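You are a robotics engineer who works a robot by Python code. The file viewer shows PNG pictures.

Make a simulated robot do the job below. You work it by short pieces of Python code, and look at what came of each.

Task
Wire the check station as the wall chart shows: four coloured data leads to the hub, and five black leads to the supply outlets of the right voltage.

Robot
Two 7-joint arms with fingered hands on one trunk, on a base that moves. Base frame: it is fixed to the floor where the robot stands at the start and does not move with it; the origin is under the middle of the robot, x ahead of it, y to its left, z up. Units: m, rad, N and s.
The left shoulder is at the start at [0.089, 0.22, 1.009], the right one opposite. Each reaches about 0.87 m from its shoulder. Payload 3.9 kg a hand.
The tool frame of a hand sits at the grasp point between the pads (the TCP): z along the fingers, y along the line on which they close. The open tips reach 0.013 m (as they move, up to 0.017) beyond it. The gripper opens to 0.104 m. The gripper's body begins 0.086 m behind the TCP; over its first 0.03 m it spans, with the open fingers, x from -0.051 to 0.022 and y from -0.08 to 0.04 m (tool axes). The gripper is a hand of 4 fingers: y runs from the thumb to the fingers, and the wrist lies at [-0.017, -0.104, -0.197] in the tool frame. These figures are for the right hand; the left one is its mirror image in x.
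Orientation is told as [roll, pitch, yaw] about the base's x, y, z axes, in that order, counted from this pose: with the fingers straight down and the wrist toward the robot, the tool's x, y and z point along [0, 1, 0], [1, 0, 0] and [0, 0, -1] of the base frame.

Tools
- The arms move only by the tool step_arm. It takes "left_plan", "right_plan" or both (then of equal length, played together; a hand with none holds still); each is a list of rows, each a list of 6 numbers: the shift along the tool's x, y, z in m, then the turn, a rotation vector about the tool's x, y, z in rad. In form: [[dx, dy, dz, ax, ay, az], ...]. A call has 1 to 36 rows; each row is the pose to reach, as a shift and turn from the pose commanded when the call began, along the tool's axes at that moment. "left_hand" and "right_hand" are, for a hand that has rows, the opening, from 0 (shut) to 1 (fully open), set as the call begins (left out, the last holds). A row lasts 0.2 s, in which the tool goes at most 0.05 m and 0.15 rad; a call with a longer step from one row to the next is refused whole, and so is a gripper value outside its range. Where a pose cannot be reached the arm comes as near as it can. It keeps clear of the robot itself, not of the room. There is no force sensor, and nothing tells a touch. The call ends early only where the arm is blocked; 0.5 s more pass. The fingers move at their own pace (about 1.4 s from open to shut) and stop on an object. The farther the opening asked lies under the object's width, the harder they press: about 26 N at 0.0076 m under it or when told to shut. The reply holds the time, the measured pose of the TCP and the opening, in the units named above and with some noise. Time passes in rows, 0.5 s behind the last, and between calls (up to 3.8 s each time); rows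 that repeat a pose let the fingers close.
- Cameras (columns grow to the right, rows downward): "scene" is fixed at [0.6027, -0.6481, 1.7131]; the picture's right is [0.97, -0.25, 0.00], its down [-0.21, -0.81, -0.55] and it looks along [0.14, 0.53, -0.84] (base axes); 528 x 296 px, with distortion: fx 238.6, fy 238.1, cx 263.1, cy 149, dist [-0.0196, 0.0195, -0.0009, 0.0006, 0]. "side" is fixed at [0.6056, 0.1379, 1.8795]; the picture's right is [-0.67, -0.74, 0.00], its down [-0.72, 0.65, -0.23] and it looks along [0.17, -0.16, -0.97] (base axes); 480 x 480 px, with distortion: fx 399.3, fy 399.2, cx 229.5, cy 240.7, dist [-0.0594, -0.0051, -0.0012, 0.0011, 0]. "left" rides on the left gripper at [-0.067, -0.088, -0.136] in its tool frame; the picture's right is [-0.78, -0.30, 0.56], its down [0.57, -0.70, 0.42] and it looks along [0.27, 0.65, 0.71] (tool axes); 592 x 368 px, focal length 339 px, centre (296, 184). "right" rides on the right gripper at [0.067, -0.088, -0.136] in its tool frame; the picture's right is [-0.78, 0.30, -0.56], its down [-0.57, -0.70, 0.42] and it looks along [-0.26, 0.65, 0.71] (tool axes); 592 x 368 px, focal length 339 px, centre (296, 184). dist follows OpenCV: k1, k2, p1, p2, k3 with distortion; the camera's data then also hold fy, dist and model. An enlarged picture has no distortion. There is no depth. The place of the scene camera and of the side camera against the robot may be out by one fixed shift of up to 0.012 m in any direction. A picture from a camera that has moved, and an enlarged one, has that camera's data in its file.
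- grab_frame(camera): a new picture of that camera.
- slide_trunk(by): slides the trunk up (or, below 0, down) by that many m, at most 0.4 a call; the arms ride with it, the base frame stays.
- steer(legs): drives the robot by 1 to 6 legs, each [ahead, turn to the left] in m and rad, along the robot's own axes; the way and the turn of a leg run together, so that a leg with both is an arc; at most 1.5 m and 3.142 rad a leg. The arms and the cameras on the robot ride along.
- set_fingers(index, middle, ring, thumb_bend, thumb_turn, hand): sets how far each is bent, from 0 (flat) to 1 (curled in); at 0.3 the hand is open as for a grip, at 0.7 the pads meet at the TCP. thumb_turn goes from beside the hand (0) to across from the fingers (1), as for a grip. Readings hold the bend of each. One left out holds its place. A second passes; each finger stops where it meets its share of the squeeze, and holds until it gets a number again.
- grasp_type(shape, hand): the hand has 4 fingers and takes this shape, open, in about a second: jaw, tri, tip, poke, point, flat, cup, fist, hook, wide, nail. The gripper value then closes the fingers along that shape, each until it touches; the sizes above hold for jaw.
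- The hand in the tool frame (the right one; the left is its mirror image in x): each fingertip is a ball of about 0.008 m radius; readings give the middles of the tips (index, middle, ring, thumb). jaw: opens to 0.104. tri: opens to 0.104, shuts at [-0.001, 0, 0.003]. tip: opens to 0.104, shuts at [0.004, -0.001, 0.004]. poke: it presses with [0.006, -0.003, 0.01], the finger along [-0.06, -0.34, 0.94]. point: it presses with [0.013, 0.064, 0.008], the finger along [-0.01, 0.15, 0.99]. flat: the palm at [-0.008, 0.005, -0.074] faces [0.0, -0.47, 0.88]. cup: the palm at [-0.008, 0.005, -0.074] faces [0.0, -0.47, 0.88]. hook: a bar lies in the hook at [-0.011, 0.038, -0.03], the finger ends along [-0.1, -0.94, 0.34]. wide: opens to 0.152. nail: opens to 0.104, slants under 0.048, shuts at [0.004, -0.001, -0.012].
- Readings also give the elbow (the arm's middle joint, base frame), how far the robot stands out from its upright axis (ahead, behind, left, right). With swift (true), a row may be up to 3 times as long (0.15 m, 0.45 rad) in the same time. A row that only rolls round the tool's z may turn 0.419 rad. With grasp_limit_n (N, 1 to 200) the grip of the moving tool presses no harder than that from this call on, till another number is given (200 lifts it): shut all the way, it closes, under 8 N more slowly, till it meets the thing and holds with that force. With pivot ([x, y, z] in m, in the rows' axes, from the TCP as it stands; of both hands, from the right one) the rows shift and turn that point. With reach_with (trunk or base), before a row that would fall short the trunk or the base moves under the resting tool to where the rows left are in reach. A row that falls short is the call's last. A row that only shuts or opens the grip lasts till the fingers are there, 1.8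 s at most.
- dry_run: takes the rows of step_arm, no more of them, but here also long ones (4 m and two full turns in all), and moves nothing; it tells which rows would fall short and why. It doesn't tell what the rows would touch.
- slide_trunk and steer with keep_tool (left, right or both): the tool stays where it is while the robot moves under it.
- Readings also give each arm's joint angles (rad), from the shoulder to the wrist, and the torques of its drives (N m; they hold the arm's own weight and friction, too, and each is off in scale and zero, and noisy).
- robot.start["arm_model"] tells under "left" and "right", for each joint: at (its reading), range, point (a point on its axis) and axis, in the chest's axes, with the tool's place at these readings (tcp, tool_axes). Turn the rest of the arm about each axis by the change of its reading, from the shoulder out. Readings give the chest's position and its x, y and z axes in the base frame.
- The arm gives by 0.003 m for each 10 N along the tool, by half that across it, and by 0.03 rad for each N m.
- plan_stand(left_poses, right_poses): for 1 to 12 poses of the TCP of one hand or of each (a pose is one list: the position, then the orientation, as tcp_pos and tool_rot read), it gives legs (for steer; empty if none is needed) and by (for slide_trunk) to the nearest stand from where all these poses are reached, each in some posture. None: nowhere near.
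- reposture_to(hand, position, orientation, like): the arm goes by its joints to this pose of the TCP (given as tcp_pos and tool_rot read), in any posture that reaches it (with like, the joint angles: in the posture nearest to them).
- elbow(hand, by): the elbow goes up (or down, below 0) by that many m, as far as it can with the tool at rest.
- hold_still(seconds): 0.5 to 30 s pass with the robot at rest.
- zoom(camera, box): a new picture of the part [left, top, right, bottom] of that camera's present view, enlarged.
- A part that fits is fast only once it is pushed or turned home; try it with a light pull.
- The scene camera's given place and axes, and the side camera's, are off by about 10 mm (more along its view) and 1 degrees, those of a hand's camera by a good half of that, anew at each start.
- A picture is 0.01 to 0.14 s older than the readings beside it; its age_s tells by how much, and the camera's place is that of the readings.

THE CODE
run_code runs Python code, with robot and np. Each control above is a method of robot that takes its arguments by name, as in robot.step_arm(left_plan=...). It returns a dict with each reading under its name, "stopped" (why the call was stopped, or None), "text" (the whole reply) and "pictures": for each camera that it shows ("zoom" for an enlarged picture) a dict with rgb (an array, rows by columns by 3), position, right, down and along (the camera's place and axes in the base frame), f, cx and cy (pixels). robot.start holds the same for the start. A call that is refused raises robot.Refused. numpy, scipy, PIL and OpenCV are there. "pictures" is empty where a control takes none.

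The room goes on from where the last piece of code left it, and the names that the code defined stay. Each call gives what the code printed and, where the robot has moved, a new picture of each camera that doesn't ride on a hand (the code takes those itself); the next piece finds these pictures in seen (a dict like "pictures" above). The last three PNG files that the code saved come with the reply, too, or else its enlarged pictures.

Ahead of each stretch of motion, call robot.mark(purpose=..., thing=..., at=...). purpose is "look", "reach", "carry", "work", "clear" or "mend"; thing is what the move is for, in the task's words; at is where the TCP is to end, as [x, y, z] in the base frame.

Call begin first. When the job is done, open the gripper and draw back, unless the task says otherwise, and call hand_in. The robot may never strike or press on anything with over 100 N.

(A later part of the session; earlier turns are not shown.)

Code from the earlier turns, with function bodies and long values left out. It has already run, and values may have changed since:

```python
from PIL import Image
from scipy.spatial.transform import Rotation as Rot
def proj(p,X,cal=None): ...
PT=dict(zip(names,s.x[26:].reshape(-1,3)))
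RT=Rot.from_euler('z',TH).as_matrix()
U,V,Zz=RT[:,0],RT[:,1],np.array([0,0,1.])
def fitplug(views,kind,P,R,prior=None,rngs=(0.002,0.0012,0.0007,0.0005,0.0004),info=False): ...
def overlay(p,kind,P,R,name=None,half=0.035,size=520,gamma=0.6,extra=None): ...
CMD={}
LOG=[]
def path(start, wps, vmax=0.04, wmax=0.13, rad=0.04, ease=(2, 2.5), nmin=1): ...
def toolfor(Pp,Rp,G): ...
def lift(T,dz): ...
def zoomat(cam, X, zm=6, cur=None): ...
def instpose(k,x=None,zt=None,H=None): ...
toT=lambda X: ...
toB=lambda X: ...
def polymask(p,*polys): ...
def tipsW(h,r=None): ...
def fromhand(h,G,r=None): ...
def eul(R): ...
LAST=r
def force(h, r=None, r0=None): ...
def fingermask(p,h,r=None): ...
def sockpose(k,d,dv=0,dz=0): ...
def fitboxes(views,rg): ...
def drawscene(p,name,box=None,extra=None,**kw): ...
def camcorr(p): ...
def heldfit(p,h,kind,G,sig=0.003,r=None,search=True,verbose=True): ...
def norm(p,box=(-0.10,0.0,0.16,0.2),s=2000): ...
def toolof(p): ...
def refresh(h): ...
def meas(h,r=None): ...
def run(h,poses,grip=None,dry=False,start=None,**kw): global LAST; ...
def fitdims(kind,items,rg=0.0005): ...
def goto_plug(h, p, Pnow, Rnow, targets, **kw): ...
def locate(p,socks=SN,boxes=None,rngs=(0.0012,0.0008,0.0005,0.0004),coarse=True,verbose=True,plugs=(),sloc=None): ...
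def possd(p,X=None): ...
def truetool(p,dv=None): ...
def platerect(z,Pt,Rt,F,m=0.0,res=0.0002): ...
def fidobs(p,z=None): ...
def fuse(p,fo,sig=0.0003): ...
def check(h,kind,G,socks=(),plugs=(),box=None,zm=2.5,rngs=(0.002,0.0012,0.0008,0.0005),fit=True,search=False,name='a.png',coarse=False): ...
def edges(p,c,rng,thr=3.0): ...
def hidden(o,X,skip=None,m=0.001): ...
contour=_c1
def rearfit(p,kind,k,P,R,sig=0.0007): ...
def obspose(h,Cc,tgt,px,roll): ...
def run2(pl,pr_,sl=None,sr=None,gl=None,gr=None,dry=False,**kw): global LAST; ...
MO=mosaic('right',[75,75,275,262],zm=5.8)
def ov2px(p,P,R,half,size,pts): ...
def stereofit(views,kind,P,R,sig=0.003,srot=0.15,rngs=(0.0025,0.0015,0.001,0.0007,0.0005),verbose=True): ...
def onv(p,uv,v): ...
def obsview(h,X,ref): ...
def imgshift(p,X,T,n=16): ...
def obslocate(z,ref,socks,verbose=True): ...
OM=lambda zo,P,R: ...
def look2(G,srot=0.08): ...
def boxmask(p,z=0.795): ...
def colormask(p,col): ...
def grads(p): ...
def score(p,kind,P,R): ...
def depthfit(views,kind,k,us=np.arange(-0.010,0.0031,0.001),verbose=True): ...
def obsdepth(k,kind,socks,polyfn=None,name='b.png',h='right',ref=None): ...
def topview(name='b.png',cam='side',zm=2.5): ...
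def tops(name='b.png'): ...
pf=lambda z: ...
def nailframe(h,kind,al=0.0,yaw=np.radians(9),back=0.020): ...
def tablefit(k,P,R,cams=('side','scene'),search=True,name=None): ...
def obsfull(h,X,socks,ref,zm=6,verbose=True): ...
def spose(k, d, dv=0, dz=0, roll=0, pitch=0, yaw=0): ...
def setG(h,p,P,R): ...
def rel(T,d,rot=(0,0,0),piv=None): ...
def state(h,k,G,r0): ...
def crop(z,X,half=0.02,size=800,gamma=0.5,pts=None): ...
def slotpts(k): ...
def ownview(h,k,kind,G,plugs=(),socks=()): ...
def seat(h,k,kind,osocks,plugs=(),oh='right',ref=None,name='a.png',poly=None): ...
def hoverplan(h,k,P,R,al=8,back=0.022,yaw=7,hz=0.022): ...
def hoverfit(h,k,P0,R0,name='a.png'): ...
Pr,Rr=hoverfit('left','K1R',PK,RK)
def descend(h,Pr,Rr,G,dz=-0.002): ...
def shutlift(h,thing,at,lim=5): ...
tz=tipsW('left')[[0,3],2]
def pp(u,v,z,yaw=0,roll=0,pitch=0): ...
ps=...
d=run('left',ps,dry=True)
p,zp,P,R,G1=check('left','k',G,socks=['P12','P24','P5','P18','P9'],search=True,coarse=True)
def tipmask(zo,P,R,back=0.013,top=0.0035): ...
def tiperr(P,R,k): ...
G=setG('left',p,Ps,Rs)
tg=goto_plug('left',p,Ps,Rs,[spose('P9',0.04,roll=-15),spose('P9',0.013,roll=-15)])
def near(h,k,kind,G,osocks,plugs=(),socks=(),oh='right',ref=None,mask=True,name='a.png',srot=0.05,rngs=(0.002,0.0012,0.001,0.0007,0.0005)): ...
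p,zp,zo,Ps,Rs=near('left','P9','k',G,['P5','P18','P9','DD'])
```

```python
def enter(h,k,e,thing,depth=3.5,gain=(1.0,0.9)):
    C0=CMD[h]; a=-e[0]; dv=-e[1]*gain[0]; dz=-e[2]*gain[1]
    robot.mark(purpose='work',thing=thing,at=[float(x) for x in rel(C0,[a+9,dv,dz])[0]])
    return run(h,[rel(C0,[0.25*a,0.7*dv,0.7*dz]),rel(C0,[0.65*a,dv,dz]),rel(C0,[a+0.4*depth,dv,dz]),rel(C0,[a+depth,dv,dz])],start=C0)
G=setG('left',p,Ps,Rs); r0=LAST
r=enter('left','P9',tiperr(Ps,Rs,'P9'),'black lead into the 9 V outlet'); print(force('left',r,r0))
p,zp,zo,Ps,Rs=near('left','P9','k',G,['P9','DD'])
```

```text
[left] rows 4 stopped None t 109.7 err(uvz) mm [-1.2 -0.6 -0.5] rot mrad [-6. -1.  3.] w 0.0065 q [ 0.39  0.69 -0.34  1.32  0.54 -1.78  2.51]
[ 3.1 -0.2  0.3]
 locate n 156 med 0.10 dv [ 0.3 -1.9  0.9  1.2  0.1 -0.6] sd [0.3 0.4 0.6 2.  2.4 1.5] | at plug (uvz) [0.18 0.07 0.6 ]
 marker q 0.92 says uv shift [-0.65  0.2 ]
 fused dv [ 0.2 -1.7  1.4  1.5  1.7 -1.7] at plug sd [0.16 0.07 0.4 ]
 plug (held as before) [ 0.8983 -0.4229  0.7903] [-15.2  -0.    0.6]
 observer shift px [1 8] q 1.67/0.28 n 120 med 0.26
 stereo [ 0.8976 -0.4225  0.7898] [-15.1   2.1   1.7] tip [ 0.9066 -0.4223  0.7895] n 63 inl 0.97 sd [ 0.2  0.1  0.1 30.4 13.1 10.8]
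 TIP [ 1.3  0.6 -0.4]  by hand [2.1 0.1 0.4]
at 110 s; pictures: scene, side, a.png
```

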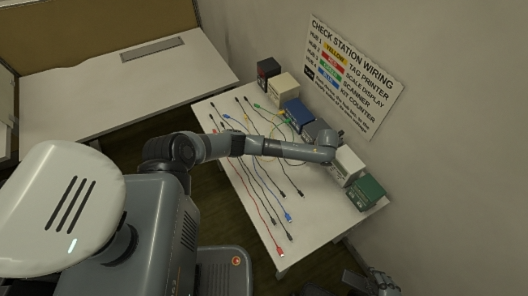

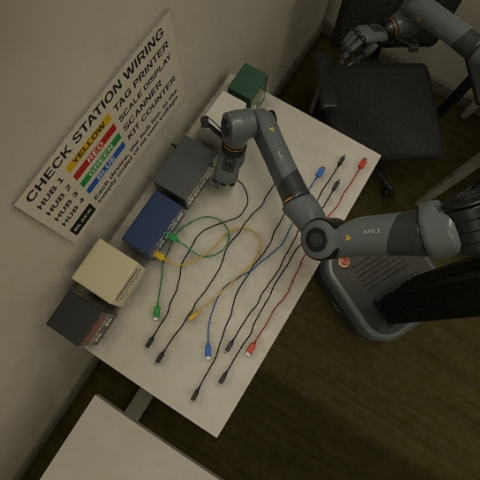

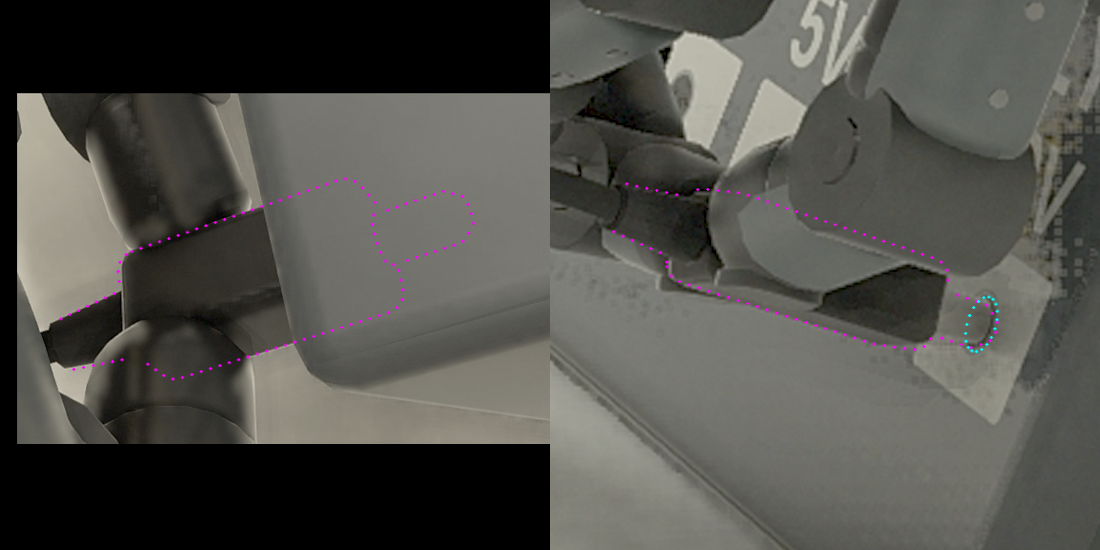

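```python
C0=CMD['left']
r=run('left',[rel(C0,d) for d in ([1,0,0],[4.5,-0.5,0],[8.5,-1.2,0],[12.5,-2,0],[16,-2.8,0])],start=C0,grip=0,grasp_limit_n=26); print(force('left',r,r0))
def seat2(h,k,kind,G,osocks,roll=0,plugs=(),oh='right',ref=None,name='a.png',mask=True):
    p,zp,P,R,_=check(h,kind,G,socks=[],plugs=list(plugs),fit=False,name=None)
    zp=zoomat(h,PT[k]-0.03*U,zm=5); zp['dv']=p['dv']; fingermask(zp,h); boxmask(zp)
    zo=obsfull(oh,PT[k]-0.008*U,osocks,ref or MO)
    Pn,Rn=depthfit2([zp,zo],kind,k,roll); print(' by hand tip',tiperr(P,R,k))
    Image.fromarray(np.hstack([overlay(zp,kind,Pn,Rn,half=0.03,size=550),overlay(zo,kind,Pn,Rn,half=0.03,size=550,gamma=0.5)])).save(name)
    return p,zp,zo,Pn,Rn
def depthfit2(views,kind,k,roll=0,us=np.arange(-0.008,0.0011,0.001),pits=(-6,-3,0,3,6),verbose=True,sroll=0.08):
    res=[]; R0_=RT@Rot.from_euler('x',roll,degrees=True).as_matrix()
    for du in us:
      for pit in pits:
       for dz in(-0.0005,0.0005):
        Ri=RT@Rot.from_euler('xy',[roll,pit],degrees=True).as_matrix(); Pi=PT[k]+U*(du+0.005)-0.005*Ri[:,0]+dz*Zz
        res.append((sum(score(p,kind,Pi,Ri) for p in views),Pi,Ri))
    res.sort(key=lambda a:-a[0]); best=None
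    pr=lambda P,R:np.r_[toT(P+0.005*R[:,0]-PT[k])[1:]/0.0004,toT(Rot.from_matrix(R@R0_.T).as_rotvec())/[sroll,0.08,0.04]]
    for _,Pi,Ri in res[:4]:
        Pn,Rn,inf=fitplug(views,kind,Pi,Ri,prior=pr,rngs=(0.0012,0.0008,0.0006,0.0005),info=True); s=sum(score(p,kind,Pn,Rn) for p in views)
        if best is None or s>best[0]: best=(s,Pn,Rn,inf)
    s,Pn,Rn,inf=best
    if verbose: print(' DEPTH',k,'shoulder',np.round(toT(Pn-PT[k])*1e3,1),eul(Rn),inf['n'],round(inf['inl'],2),np.round(inf['sd']*1e3,1),'score %.2f'%s)
    return Pn,Rn
p,zp,zo,Pn,Rn=seat2('left','P9','k',G,['P9','DD'],roll=-15)
```

```text
[left] rows 5 stopped None t 111.0 err(uvz) mm [-5.2  1.7 -3.2] rot mrad [-4.  3. 10.] w 0.0036 q [ 0.44  0.68 -0.36  1.23  0.55 -1.76  2.49]
[13.6 -3.5  0.5]
 locate n 158 med 0.20 dv [-0.7 -2.  -0.4  0.7 -0.2 -0.7] sd [0.3 0.3 0.5 1.8 2.4 1.5] | at plug (uvz) [0.19 0.07 0.55]
 marker q 0.93 says uv shift [-0.46  0.12]
 fused dv [-0.8 -1.9 -0.1  0.8  0.9 -1.5] at plug sd [0.17 0.07 0.37]
 plug (held as before) [ 0.9098 -0.4235  0.7894] [-15.1   0.3   1. ]
 observer shift px [-1  3] q 1.24/0.24 n 99 med 0.23
 DEPTH P9 shoulder [-0.4  0.  -0.2] [-15.9  -5.2  -0.1] 80 0.95 [ 0.1  0.3  0.1 21.1  4.7  9.2] score 2.48
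 by hand tip [13.6 -0.4 -0.7]
at 111 s; pictures: scene, side, a.png
```

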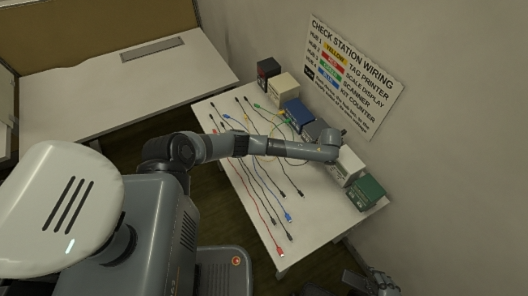

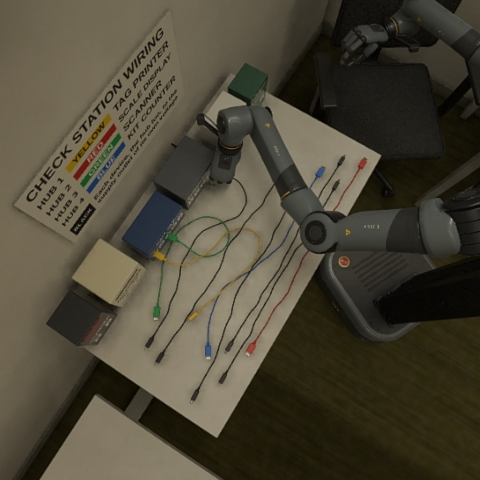

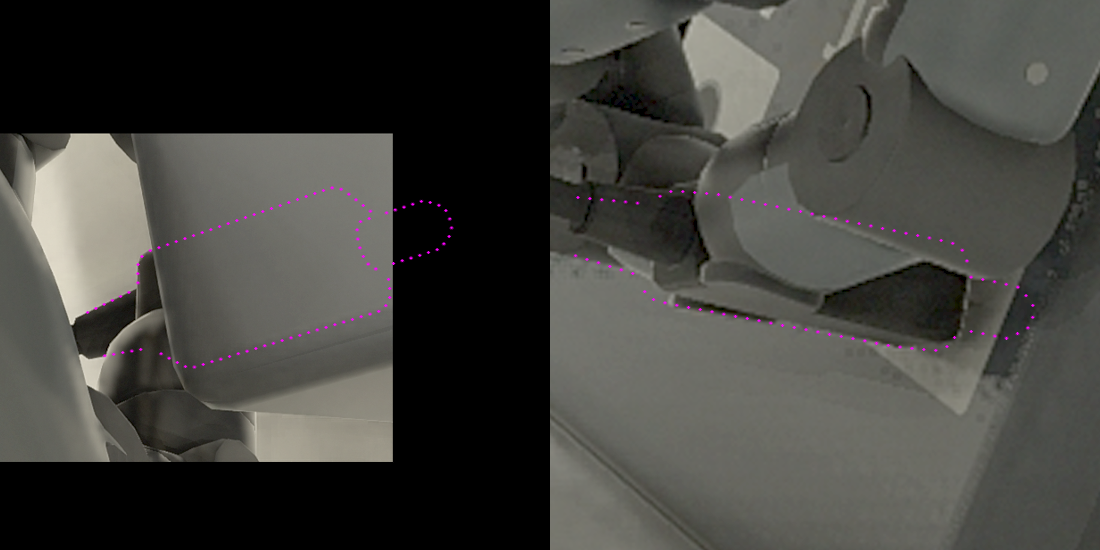

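```python
tipmask(zo,*sockpose('P9',0),back=0.012,top=0.003)
Pn,Rn=depthfit2([zp,zo],'k','P9',-15)
Image.fromarray(np.hstack([crop(zo,PT['P9']-0.004*U,0.014,550),crop(zo,PT['P9']-0.004*U,0.014,550,pts=np.vstack([contour(zo,'k',Pn,Rn)[0][:,4:6],proj(zo,slotpts('P9'))]))])).save('a.png')
```

```text
DEPTH P9 shoulder [-0.1  0.  -0.2] [-15.7  -3.8   0.3] 45 0.96 [ 0.2  0.3  0.2 52.9 15.1 14.6] score 1.27
at 111 s; pictures: a.png
```

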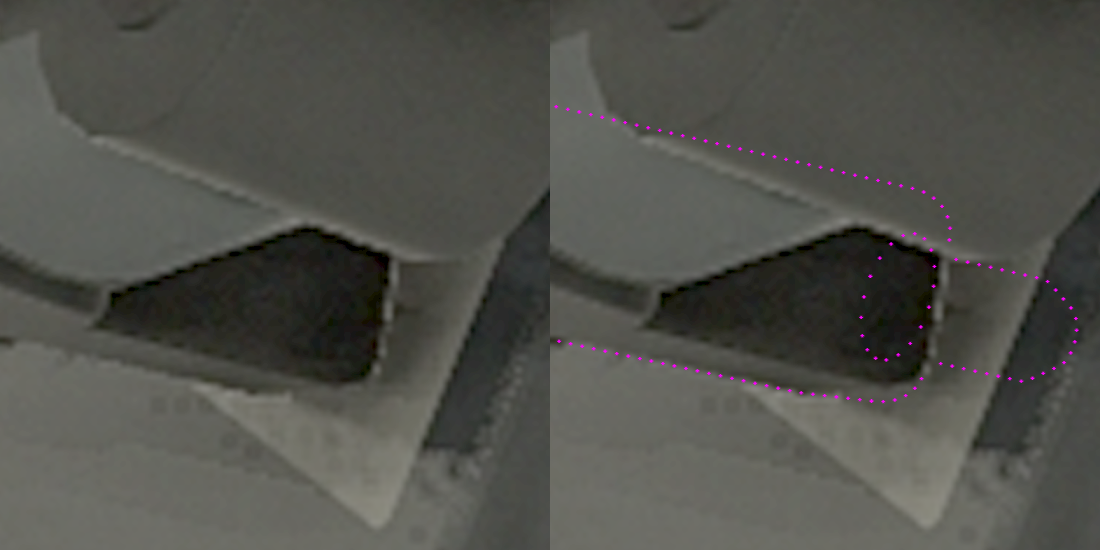

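```python
def pull(h,back=11.5,dv=2.5,dz=0):
    C=CMD[h]; r=run(h,[rel(C,[-back*f,dv*f,dz*f]) for f in (0.4,0.8,1)],start=C); print(' F',force(h,r,r0)); return r
pull('left')
def odepth(k,kind,osocks,roll=0,oh='right',ref=None,mask=True,name='a.png',**kw):
    zo=obsfull(oh,PT[k]-0.008*U,osocks,ref or MO)
    if mask: tipmask(zo,*sockpose(k,0),back=0.012,top=0.003)
    Pn,Rn=depthfit2([zo],kind,k,roll,**kw)
    im=np.hstack([crop(zo,PT[k]-0.008*U,0.022,500),crop(zo,PT[k]-0.008*U,0.022,500,pts=np.vstack([contour(zo,kind,Pn,Rn)[0][:,4:6],proj(zo,slotpts(k))]))])
    if name: Image.fromarray(im).save(name)
    return zo,Pn,Rn
zo,Pn,Rn=odepth('P9','k',['P9','DD'],-15)
```

```text
[left] rows 3 stopped None t 112.1 err(uvz) mm [ 1.  -1.4 -0.7] rot mrad [-7. -5.  4.] w 0.0038 q [ 0.41  0.69 -0.34  1.29  0.54 -1.77  2.5 ]
 F [-7.5 -0.2  1.6]
 observer shift px [-4  2] q 1.26/0.23 n 103 med 0.28
 DEPTH P9 shoulder [-0.4  0.   0.1] [-19.   -0.2   0. ] 33 1.0 [ 0.2  0.5  0.1 45.1 18.1 28.1] score 0.85
at 112 s; pictures: scene, side, a.png
```

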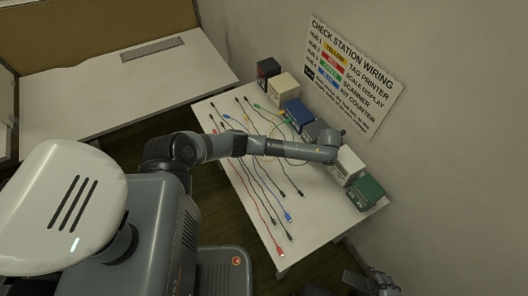

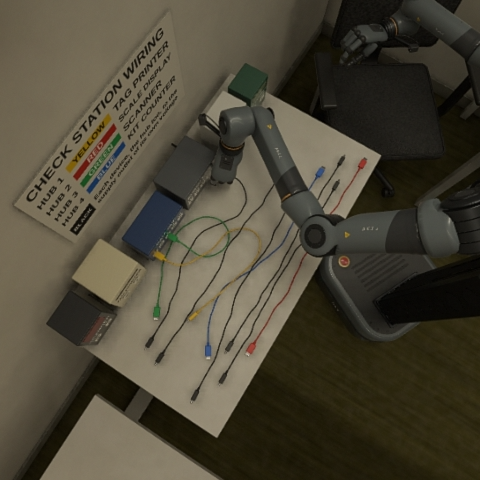

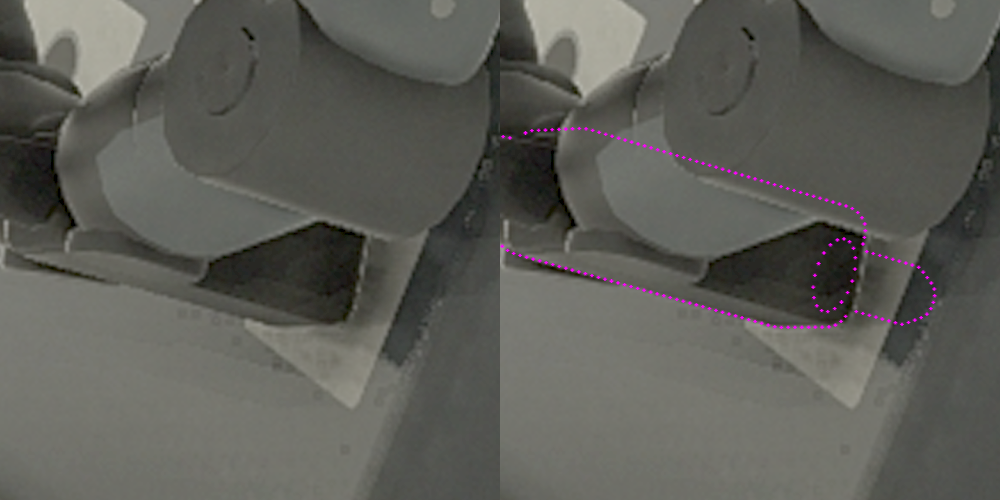

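```python
def leave(h,wps,up=0.022,backd=0.012,fwd=2,vmax=0.042,wmax=0.14,rad=0.07,tilt=None):
    C=CMD[h]; n=-C[1][:,2] if tilt is None else tilt
    A=rel(C,[fwd,0,0]); B=(A[0]+n*up*0.5,C[1]); B2=(A[0]+n*up-U*backd,C[1])
    return [A,A]+path(A,[B,B2]+list(wps),vmax=vmax,wmax=wmax,rad=rad,ease=(3,2.5))
PK,RK=tablefit('K4R',*instpose('K4R'),name='a.png')
G,Tg,Th=hoverplan('left','K4R',PK,RK,yaw=2)
W1=toolfor(*pp(0.80,-0.47,0.85,-25,-8),G)
ps=leave('left',[W1,lift(Th,0.02),Th])
d=run('left',ps,dry=True,start=CMD['left']); print(len(ps),d['text'][:300])
print(np.array([toT(q[0]) for q in ps]))
```

```text
K4R on table [ 0.598  -0.6723  0.7556] [ -0.1  -0.  -90. ] 158 / 172 inl 1.00
19 every row is in reach
left fingertips at the last pose, as now bent (base frame): [[0.762, -0.472, 0.78], [0.744, -0.451, 0.823], [0.735, -0.433, 0.827], [0.739, -0.471, 0.781]]
[[ 0.8806 -0.4252  0.7827]
 [ 0.8806 -0.4252  0.7827]
 [ 0.8795 -0.4233  0.7892]
 [ 0.8667 -0.4199  0.8028]
 [ 0.8511 -0.4261  0.81  ]
 [ 0.8332 -0.4344  0.8177]
 [ 0.8153 -0.4427  0.8254]
 [ 0.7974 -0.4509  0.833 ]
 [ 0.7795 -0.4595  0.8405]
 [ 0.758  -0.4813  0.8352]
 [ 0.7361 -0.5043  0.8289]
 [ 0.7143 -0.5273  0.8225]
 [ 0.6925 -0.5503  0.8161]
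 [ 0.6707 -0.5733  0.8097]
 [ 0.6489 -0.5963  0.8034]
 [ 0.627  -0.6193  0.797 ]
 [ 0.6063 -0.6411  0.7909]
 [ 0.5994 -0.6484  0.7772]
 [ 0.5994 -0.6484  0.7689]]
at 112 s; pictures: scene, side, a.png
```

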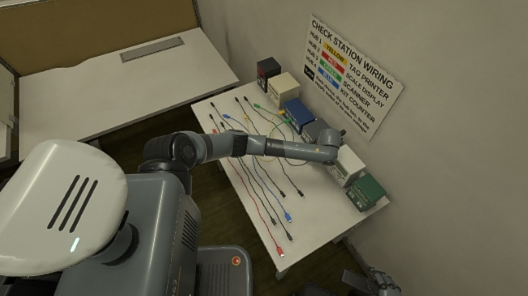

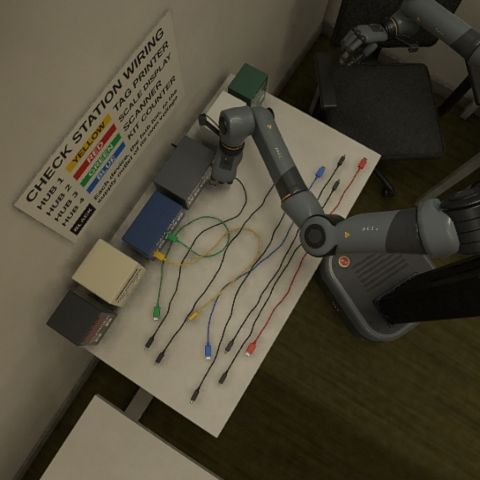

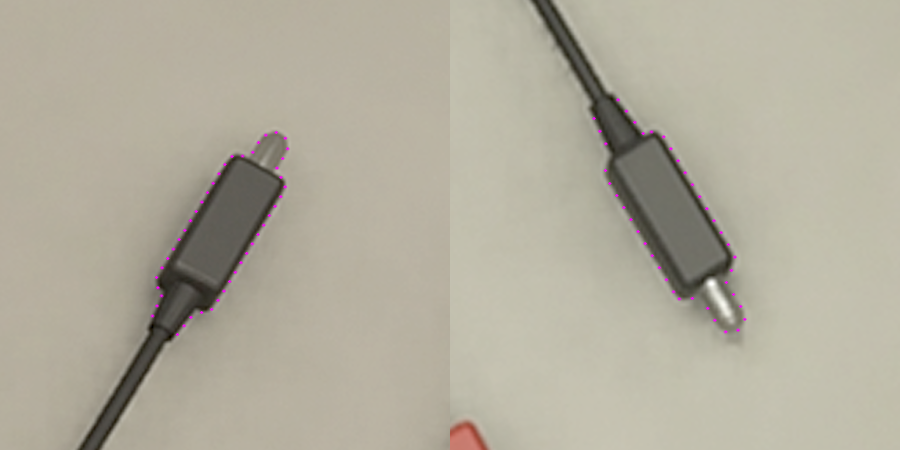

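```python
robot.mark(purpose='clear',thing='black lead for the scanner (9 V)',at=[float(x) for x in ps[4][0]])
robot.mark(purpose='reach',thing='black lead for the kit counter (18 V)',at=[float(x) for x in Tg[0]])
r=run('left',ps,grip=0.22,start=CMD['left'])
Pr,Rr=hoverfit('left','K4R',PK,RK)
zo,Pn,Rn=odepth('P9','k',['P12','P24','P5','P18','DD'],-15,mask=False,name='b.png')
```

```text
[left] rows 19 stopped None t 116.3 err(uvz) mm [-1.2 -4.4 -2.4] rot mrad [-4.  2.  0.] w 0.0225 q [ 0.17  0.84 -1.2   2.14 -0.22 -1.43  1.93]
 as read [ 0.5995 -0.6718  0.7535] [  0.4   0.  -90.3] diff [ 1.4  0.5 -2.1] 154 / 214 inl 0.98
 observer shift px [-4  6] q 2.79/0.51 n 312 med 0.29
 DEPTH P9 shoulder [-0.4 -0.1  0.1] [-19.4   0.3   2.1] 105 0.97 [ 0.3  0.5  0.1 14.6  5.7 30.3] score 3.34
at 116 s; pictures: scene, side, a.png, b.png
```

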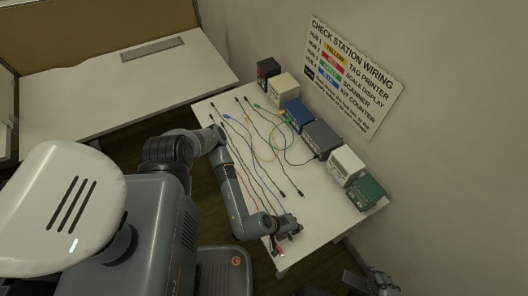

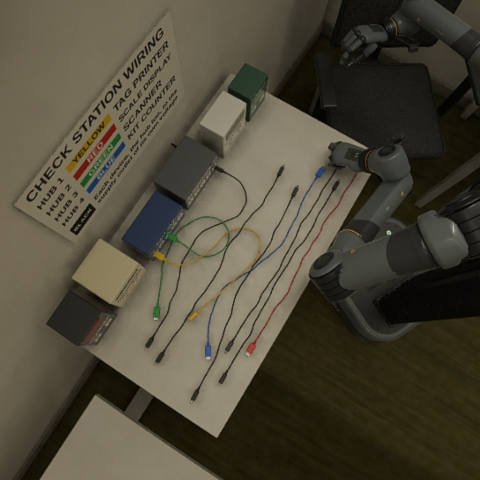

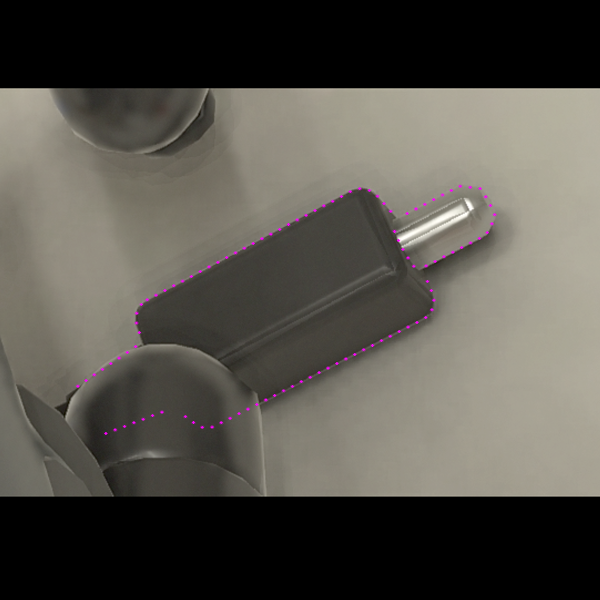

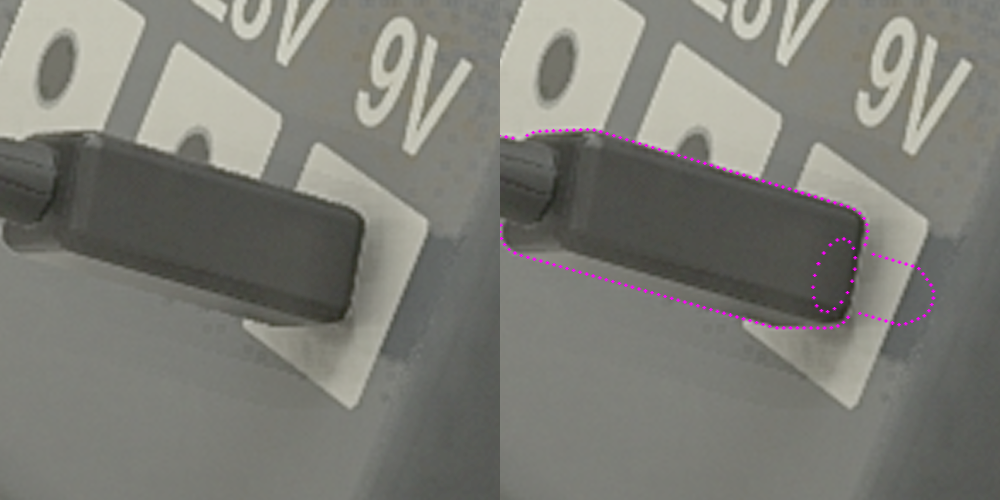

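```python
Tg=descend('left',Pr,Rr,G,dz=-0.0015)
tz=tipsW('left')[[0,3],2]
if tz.max()<Pr[2]+0.0052:
    shutlift('left','black lead for the kit counter (18 V)',toolfor(*sockpose('P18',0),G)[0])
    def quickheld(h,kind,G,name='a.png'):
        P,R=fromhand(h,G); zp=zoomat(h,P-0.01*R[:,0],zm=5); fingermask(zp,h); P,R,G1=heldfit(zp,h,kind,G,search=True); overlay(zp,kind,P,R,half=0.028,size=600,name=name); print(G1[0]); return G1
    G1=quickheld('left','k',G)
```

```text
[left] rows 4 stopped None t 117.4 err(uvz) mm [1.7 1.4 3. ] rot mrad [-7.  3.  8.] w 0.0225 q [ 0.16  0.84 -1.21  2.08 -0.24 -1.36  1.95]
 F [-0.2  1.  -0.6] tips [[ 0.6202 -0.6529  0.7601]
 [ 0.5821 -0.6456  0.7591]]
at 117 s; pictures: scene, side
```

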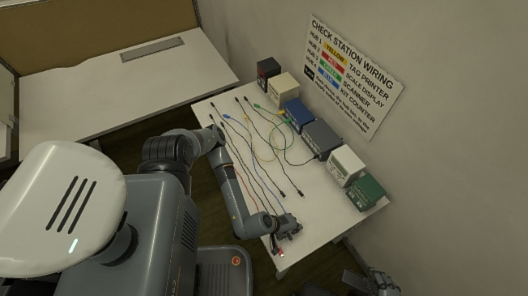

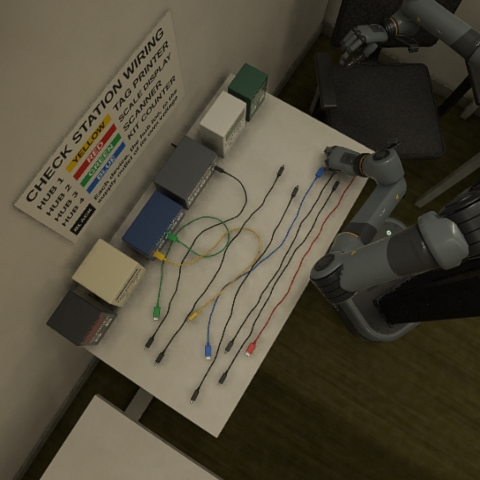

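```python
def quickheld(h,kind,G,name='a.png'):
    P,R=fromhand(h,G); zp=zoomat(h,P-0.01*R[:,0],zm=5); fingermask(zp,h); P,R,G1=heldfit(zp,h,kind,G,search=True); overlay(zp,kind,P,R,half=0.028,size=600,name=name); print(G1[0]); return G1
r0=LOG[-2]; C=CMD['left']
r=run('left',[rel(C,[-1,-1,-3.5])],start=C); F=force('left',r,r0); print(F,toT(tipsW('left')[[0,3]]))
if F[2]<-2:
    shutlift('left','black lead for the kit counter (18 V)',toolfor(*sockpose('P18',0),G)[0])
    G1=quickheld('left','k',G)
```

```text
[left] rows 1 stopped None t 118.1 err(uvz) mm [2.2 0.9 6.4] rot mrad [-2. -5.  7.] w 0.0234 q [ 0.16  0.83 -1.21  2.07 -0.25 -1.37  1.94]
[ 0.9 -2.  -6.7] [[ 0.6196 -0.6545  0.7601]
 [ 0.5821 -0.6465  0.7598]]
[left] rows 1 stopped None t 118.8 err(uvz) mm [ 1.2 -0.1  6.6] rot mrad [-7. -5.  3.] w 0.0138 q [ 0.16  0.84 -1.21  2.07 -0.25 -1.36  1.95]
[left] rows 5 stopped None t 120.4 err(uvz) mm [1.9 1.1 2.1] rot mrad [-3. -5.  5.] w 0.0072 q [ 0.17  0.87 -1.19  2.17 -0.21 -1.43  1.92]
 plug true [ 0.5959 -0.6706  0.7837] [  1.9   0.2 -98.3] n 140 / 207 inl 0.99 sd [ 0.3  0.2  0.6 27.8 13.5  8.5] | shift in hand [-1.1 -4.5 -0.9] [ 1.6  0.3 -8.3] | read->true [ 0. -0.  0.]
[-0.0235 -0.0067 -0.0046]
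at 120 s; pictures: scene, side, a.png
```

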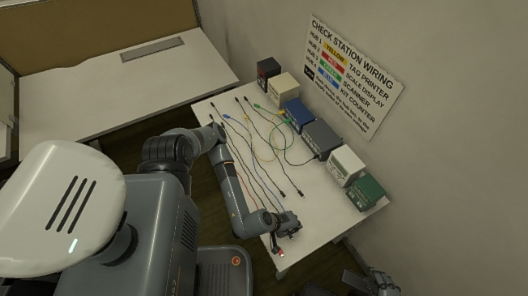

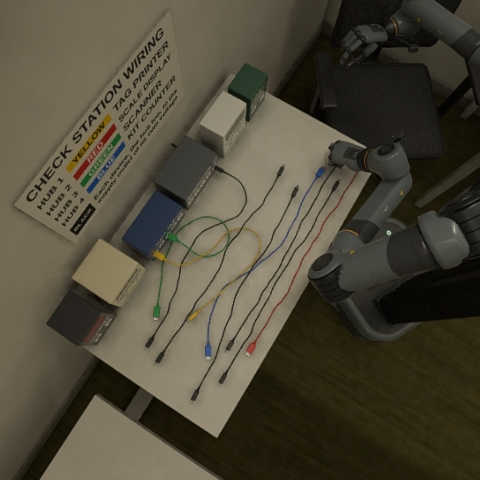

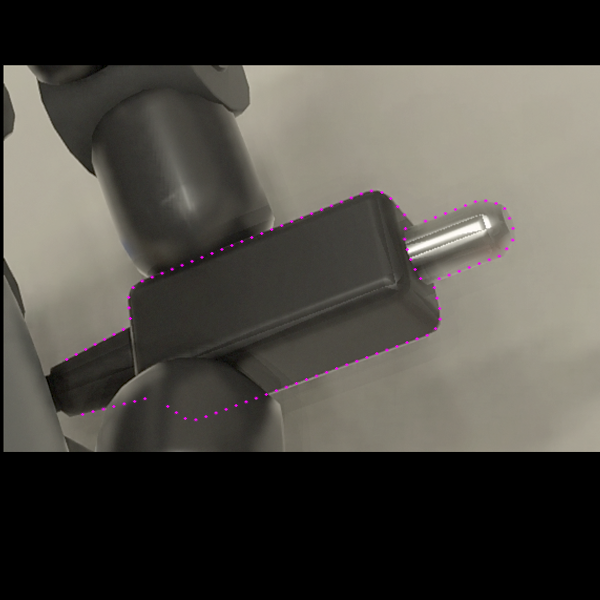

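```python
G=G1
ps=path(meas('left'),[toolfor(*pp(0.63,-0.61,0.82,-80,-3),G),toolfor(*pp(0.745,-0.41,0.83,-20,-16),G),toolfor(*pp(0.795,-0.392,0.803,-3,-21),G),toolfor(*spose('P18',0.068,roll=-21,yaw=-2),G)],vmax=0.036,rad=0.06)
d=run('left',ps,dry=True); print(len(ps),d['text'][:100])
if d['text'].startswith('every'):
    r=run('left',ps,grip=0,grasp_limit_n=16)
    def far(h,k,kind,G,socks,osocks,oh='right',ref=None,mask=True):
        p,zp,P,R,G1=check(h,kind,G,socks=socks,search=True,coarse=True,name=None)
        zo=obsfull(oh,(P+PT[k])/2,osocks,ref or MO)
        if mask: tipmask(zo,P,R)
        Ps,Rs=stereofit([zp,zo],kind,P,R,srot=0.1,rngs=(0.002,0.0012,0.001,0.0007,0.0005)); print(' TIP',tiperr(Ps,Rs,k),'own only',tiperr(P,R,k))
        Image.fromarray(np.hstack([overlay(zp,kind,Ps,Rs,half=0.028,size=550),overlay(zo,kind,Ps,Rs,half=0.035,size=550,gamma=0.5)])).save('a.png'); drawscene(zo,'b.png')
        return p,zp,zo,Ps,Rs
    p,zp,zo,Ps,Rs=far('left','P18','k',G,['P12','P24','P5','P18'],['P12','P24','P5','DD'])
```

```text
17 every row is in reach
left fingertips at the last pose, as now bent (base frame): [[0.889, -0.147, 0
[left] rows 17 stopped None t 124.2 err(uvz) mm [0.3 2.1 0.3] rot mrad [ 2.  7. -3.] w 0.0048 q [ 0.06  0.86 -0.26  1.7   0.65 -1.69  2.5 ]
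 coarse [('P24', 0.96), ('P5', 0.98), ('P18', 0.97)] [ 0.4 -0.8  0.4  0.2  0.3 -0.4]
 locate n 289 med 0.18 dv [ 0.  -0.8  0.5  0.3  0.8 -1.1] sd [0.3 0.4 0.2 1.9 1.8 1.1] | at plug (uvz) [0.04 0.06 0.26]
 marker q 0.87 says uv shift [-0.41  0.54]
 fused dv [-0.2 -0.9  0.6 -0.6  2.6 -0.9] at plug sd [0.04 0.05 0.25]
 plug true [ 0.8379 -0.3905  0.7905] [-21.9  -1.4  -6. ] n 140 / 205 inl 0.95 sd [ 0.2  0.1  0.7 28.7 13.5  8.5] | shift in hand [-0.1 -1.9  0.3] [-0.9 -0.2 -4.2] | read->true [ 0.4  0.8 -0.5]
 observer shift px [-4  6] q 3.44/0.57 n 228 med 0.29
 stereo [ 0.8381 -0.3906  0.7914] [-20.3  -2.3  -6.1] tip [ 0.8471 -0.3916  0.7918] n 200 inl 0.96 sd [ 0.   0.   0.1 17.8  6.3  4.2]
 TIP [-58.2   0.3   1.8] own only [-58.4   0.5   0.8]
at 124 s; pictures: scene, side, a.png, b.png
```

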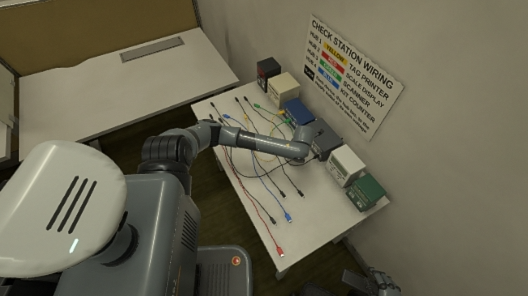

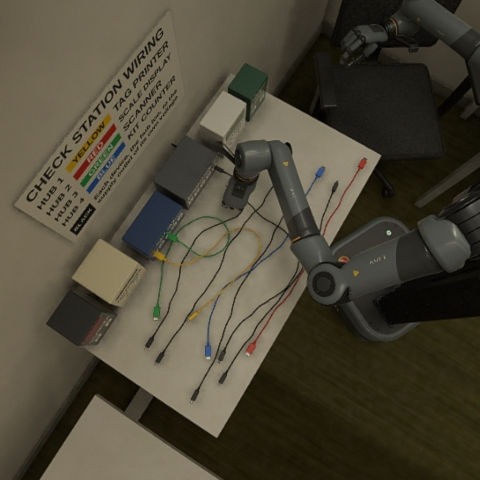

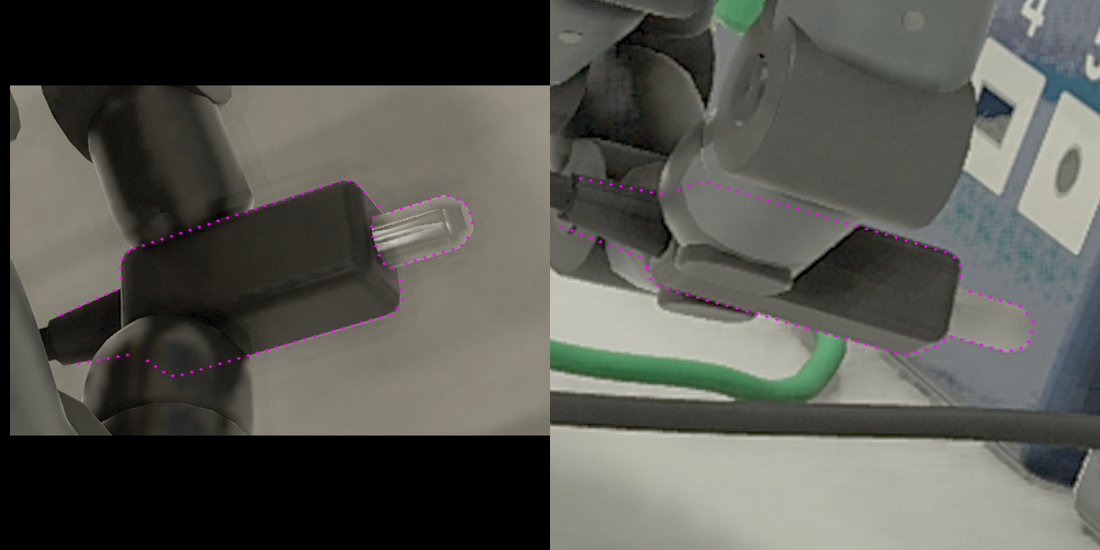

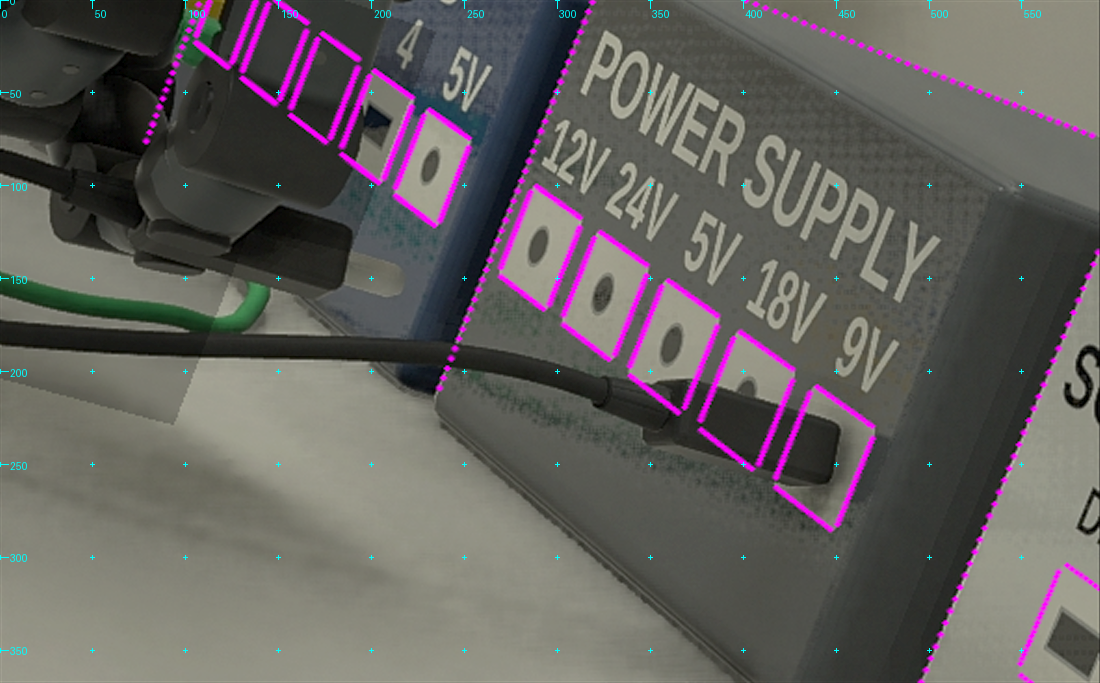

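```python
G=setG('left',p,Ps,Rs); print(G[0])
tg=goto_plug('left',p,Ps,Rs,[spose('P18',0.04,roll=-21,yaw=-1.5),spose('P18',0.013,roll=-21,yaw=-1.5,dz=0.001,dv=-0.0005)])
r=run('left',path(meas('left'),tg,vmax=0.018,ease=(1.5,3)))
p,zp,zo,Ps,Rs=near('left','P18','k',G,['P9','DD'],mask=True)
drawscene(zo,'b.png')
```

```text
[-0.0234 -0.0092 -0.0056]
[left] rows 6 stopped None t 125.7 err(uvz) mm [-0.3 -0.3  1. ] rot mrad [ 1. -5. -1.] w 0.0058 q [ 0.29  0.82 -0.31  1.42  0.7  -1.69  2.47]
 locate n 86 med 0.06 dv [-0.2 -1.2  0.7  0.9 -0.2 -0.1] sd [0.4 0.6 1.1 2.9 2.8 1.9] | at plug (uvz) [0.37 0.37 1.13]
 marker q 0.89 says uv shift [-0.3   0.16]
 fused dv [-0.2 -1.1  1.1  0.6  0.3  0. ] at plug sd [0.28 0.25 0.6 ]
 plug (held as before) [ 0.8915 -0.392   0.7917] [-20.8  -0.2  -1.6]
 observer shift px [-4  6] q 1.95/0.34 n 125 med 0.31
 stereo [ 0.8918 -0.3917  0.7925] [-19.5  -1.1  -0.8] tip [ 0.9008 -0.3918  0.7927] n 93 inl 0.98 sd [ 0.1  0.1  0.1 20.5 10.1  6.5]
 TIP [-4.5  0.   2.7]  by hand [-4.8 -0.4  1.7]
at 126 s; pictures: scene, side, a.png, b.png
```

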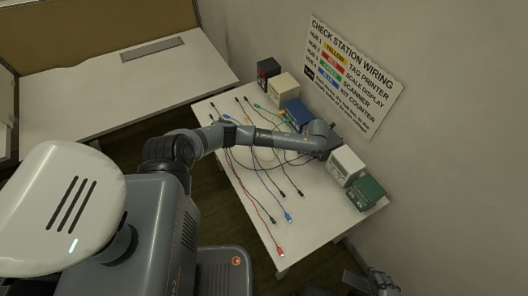

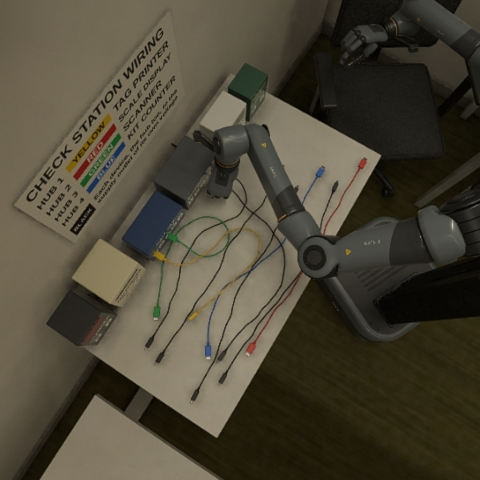

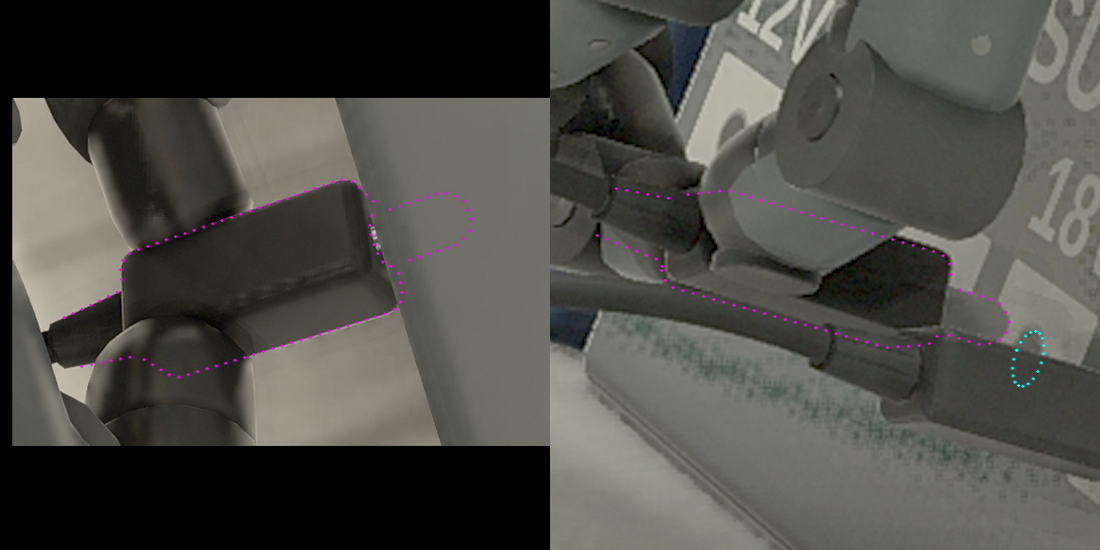

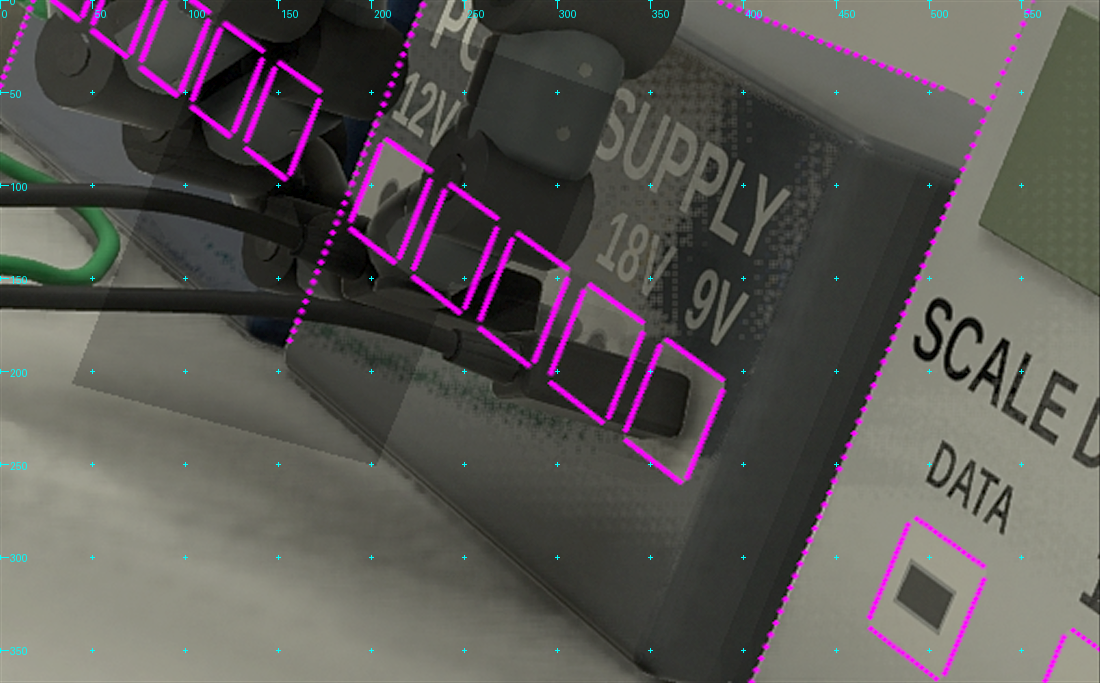

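```python
G=setG('left',p,Ps,Rs); r0=LAST
r=enter('left','P18',tiperr(Ps,Rs,'P18'),'black lead into the 18 V outlet',gain=(1,1)); print(force('left',r,r0))
p,zp,zo,Ps,Rs=near('left','P18','k',G,['P9','DD'])
```

```text
[left] rows 4 stopped None t 127.0 err(uvz) mm [-1.6  0.3  0.5] rot mrad [ 2. -4. -1.] w 0.0059 q [ 0.31  0.82 -0.33  1.37  0.69 -1.68  2.45]
[2.7 0.3 0.4]
 locate n 90 med 0.12 dv [-0.5 -1.1  0.7  0.9 -0.2  0.7] sd [0.4 0.6 1.1 2.9 2.8 1.8] | at plug (uvz) [0.44 0.38 1.1 ]
 marker q 0.88 says uv shift [-0.41  0.25]
 fused dv [-0.6 -0.9  1.2  0.4  0.6  0.9] at plug sd [0.3  0.25 0.54]
 plug (held as before) [ 0.8981 -0.3911  0.7893] [-19.5  -1.   -0.9]
 observer shift px [-4  6] q 1.98/0.35 n 119 med 0.27
 stereo [ 0.8982 -0.3913  0.7898] [-18.7   0.7  -0.8] tip [ 0.9072 -0.3915  0.7897] n 40 inl 0.97 sd [ 0.3  0.2  0.1 39.1 19.7 14.3]
 TIP [ 1.9  0.4 -0.3]  by hand [ 1.8  0.6 -0.5]
at 127 s; pictures: scene, side, a.png
```

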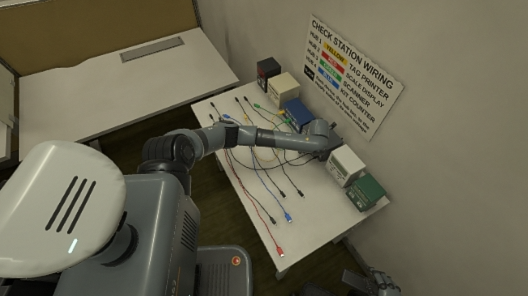

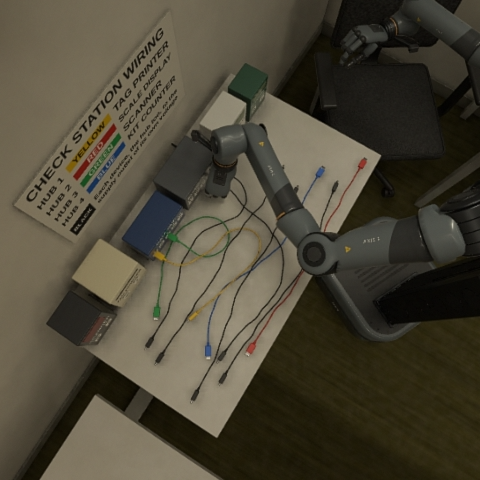

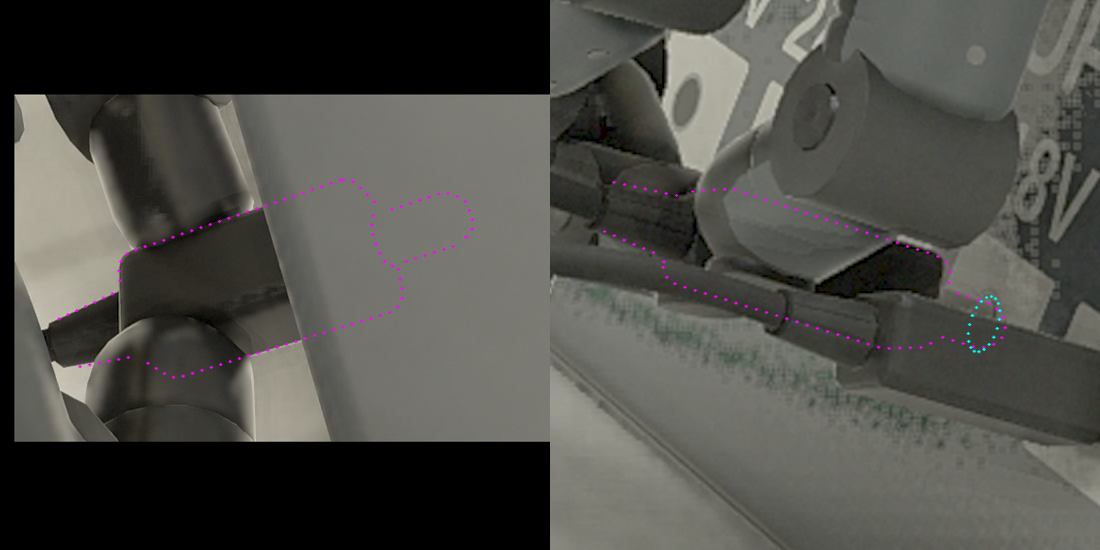

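```python
def press(h,du=17,dv=-2.8,dz=0.8,lim=26):
    C0=CMD[h]; r=run(h,[rel(C0,[du*f,dv*max(0,(f-0.1)/0.9),dz*f]) for f in (0.06,0.28,0.54,0.79,1)],start=C0,grip=0,grasp_limit_n=lim); print(' F',force(h,r,r0)); return r
press('left')
p,zp,P,R,_=check('left','k',G,fit=False,name=None); print(tiperr(P,R,'P18'))
zo=obsfull('right',PT['P18']-0.008*U,['P9','DD'],MO)
def frontmask(zo,k,poly):
    polymask(zo,proj(zo,np.array([PT[k]+U*a+Zz*b for a,b in poly])))
tipmask(zo,*sockpose('P18',0),back=0.014,top=0.008); frontmask(zo,'P18',[(-0.03,0.0005),(0.03,0.0005),(0.03,-0.03),(-0.03,-0.03)])
zp=zoomat('left',PT['P18']-0.03*U,zm=5); zp['dv']=p['dv']; fingermask(zp,'left'); boxmask(zp)
Pn,Rn=depthfit2([zp,zo],'k','P18',-19,sroll=0.03)
Image.fromarray(np.hstack([overlay(zp,'k',Pn,Rn,half=0.03,size=550),overlay(zo,'k',Pn,Rn,half=0.025,size=550,gamma=0.5)])).save('a.png')
```

```text
[left] rows 5 stopped None t 128.5 err(uvz) mm [-10.2   1.8  -2.3] rot mrad [ 3. -1.  8.] w 0.0035 q [ 0.37  0.8  -0.35  1.29  0.69 -1.66  2.44]
 F [17.7 -5.8  2.8]
 locate n 50 med 0.17 dv [ 0.8 -0.1  1.6 -0.  -0.4  1.7] sd [0.4 0.5 0.7 2.9 2.8 2.1] | at plug (uvz) [0.3  0.3  0.75]
 marker q 0.89 says uv shift [1.22 1.88]
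 fused dv [ 0.2 -1.4  0.2 -1.9  1.4  7.5] at plug sd [0.23 0.24 0.43]
 plug (held as before) [ 0.9076 -0.3927  0.7879] [-19.7  -0.7  -0.7]
[11.3 -1.  -2. ]
 observer shift px [-3 -1] q 1.97/0.32 n 118 med 0.32
 DEPTH P18 shoulder [-8.2 -0.2 -0.2] [-19.2   0.    0.6] 47 0.91 [ 0.2  0.3  0.1 24.6  5.8 12.2] score 1.14
at 128 s; pictures: scene, side, a.png
```

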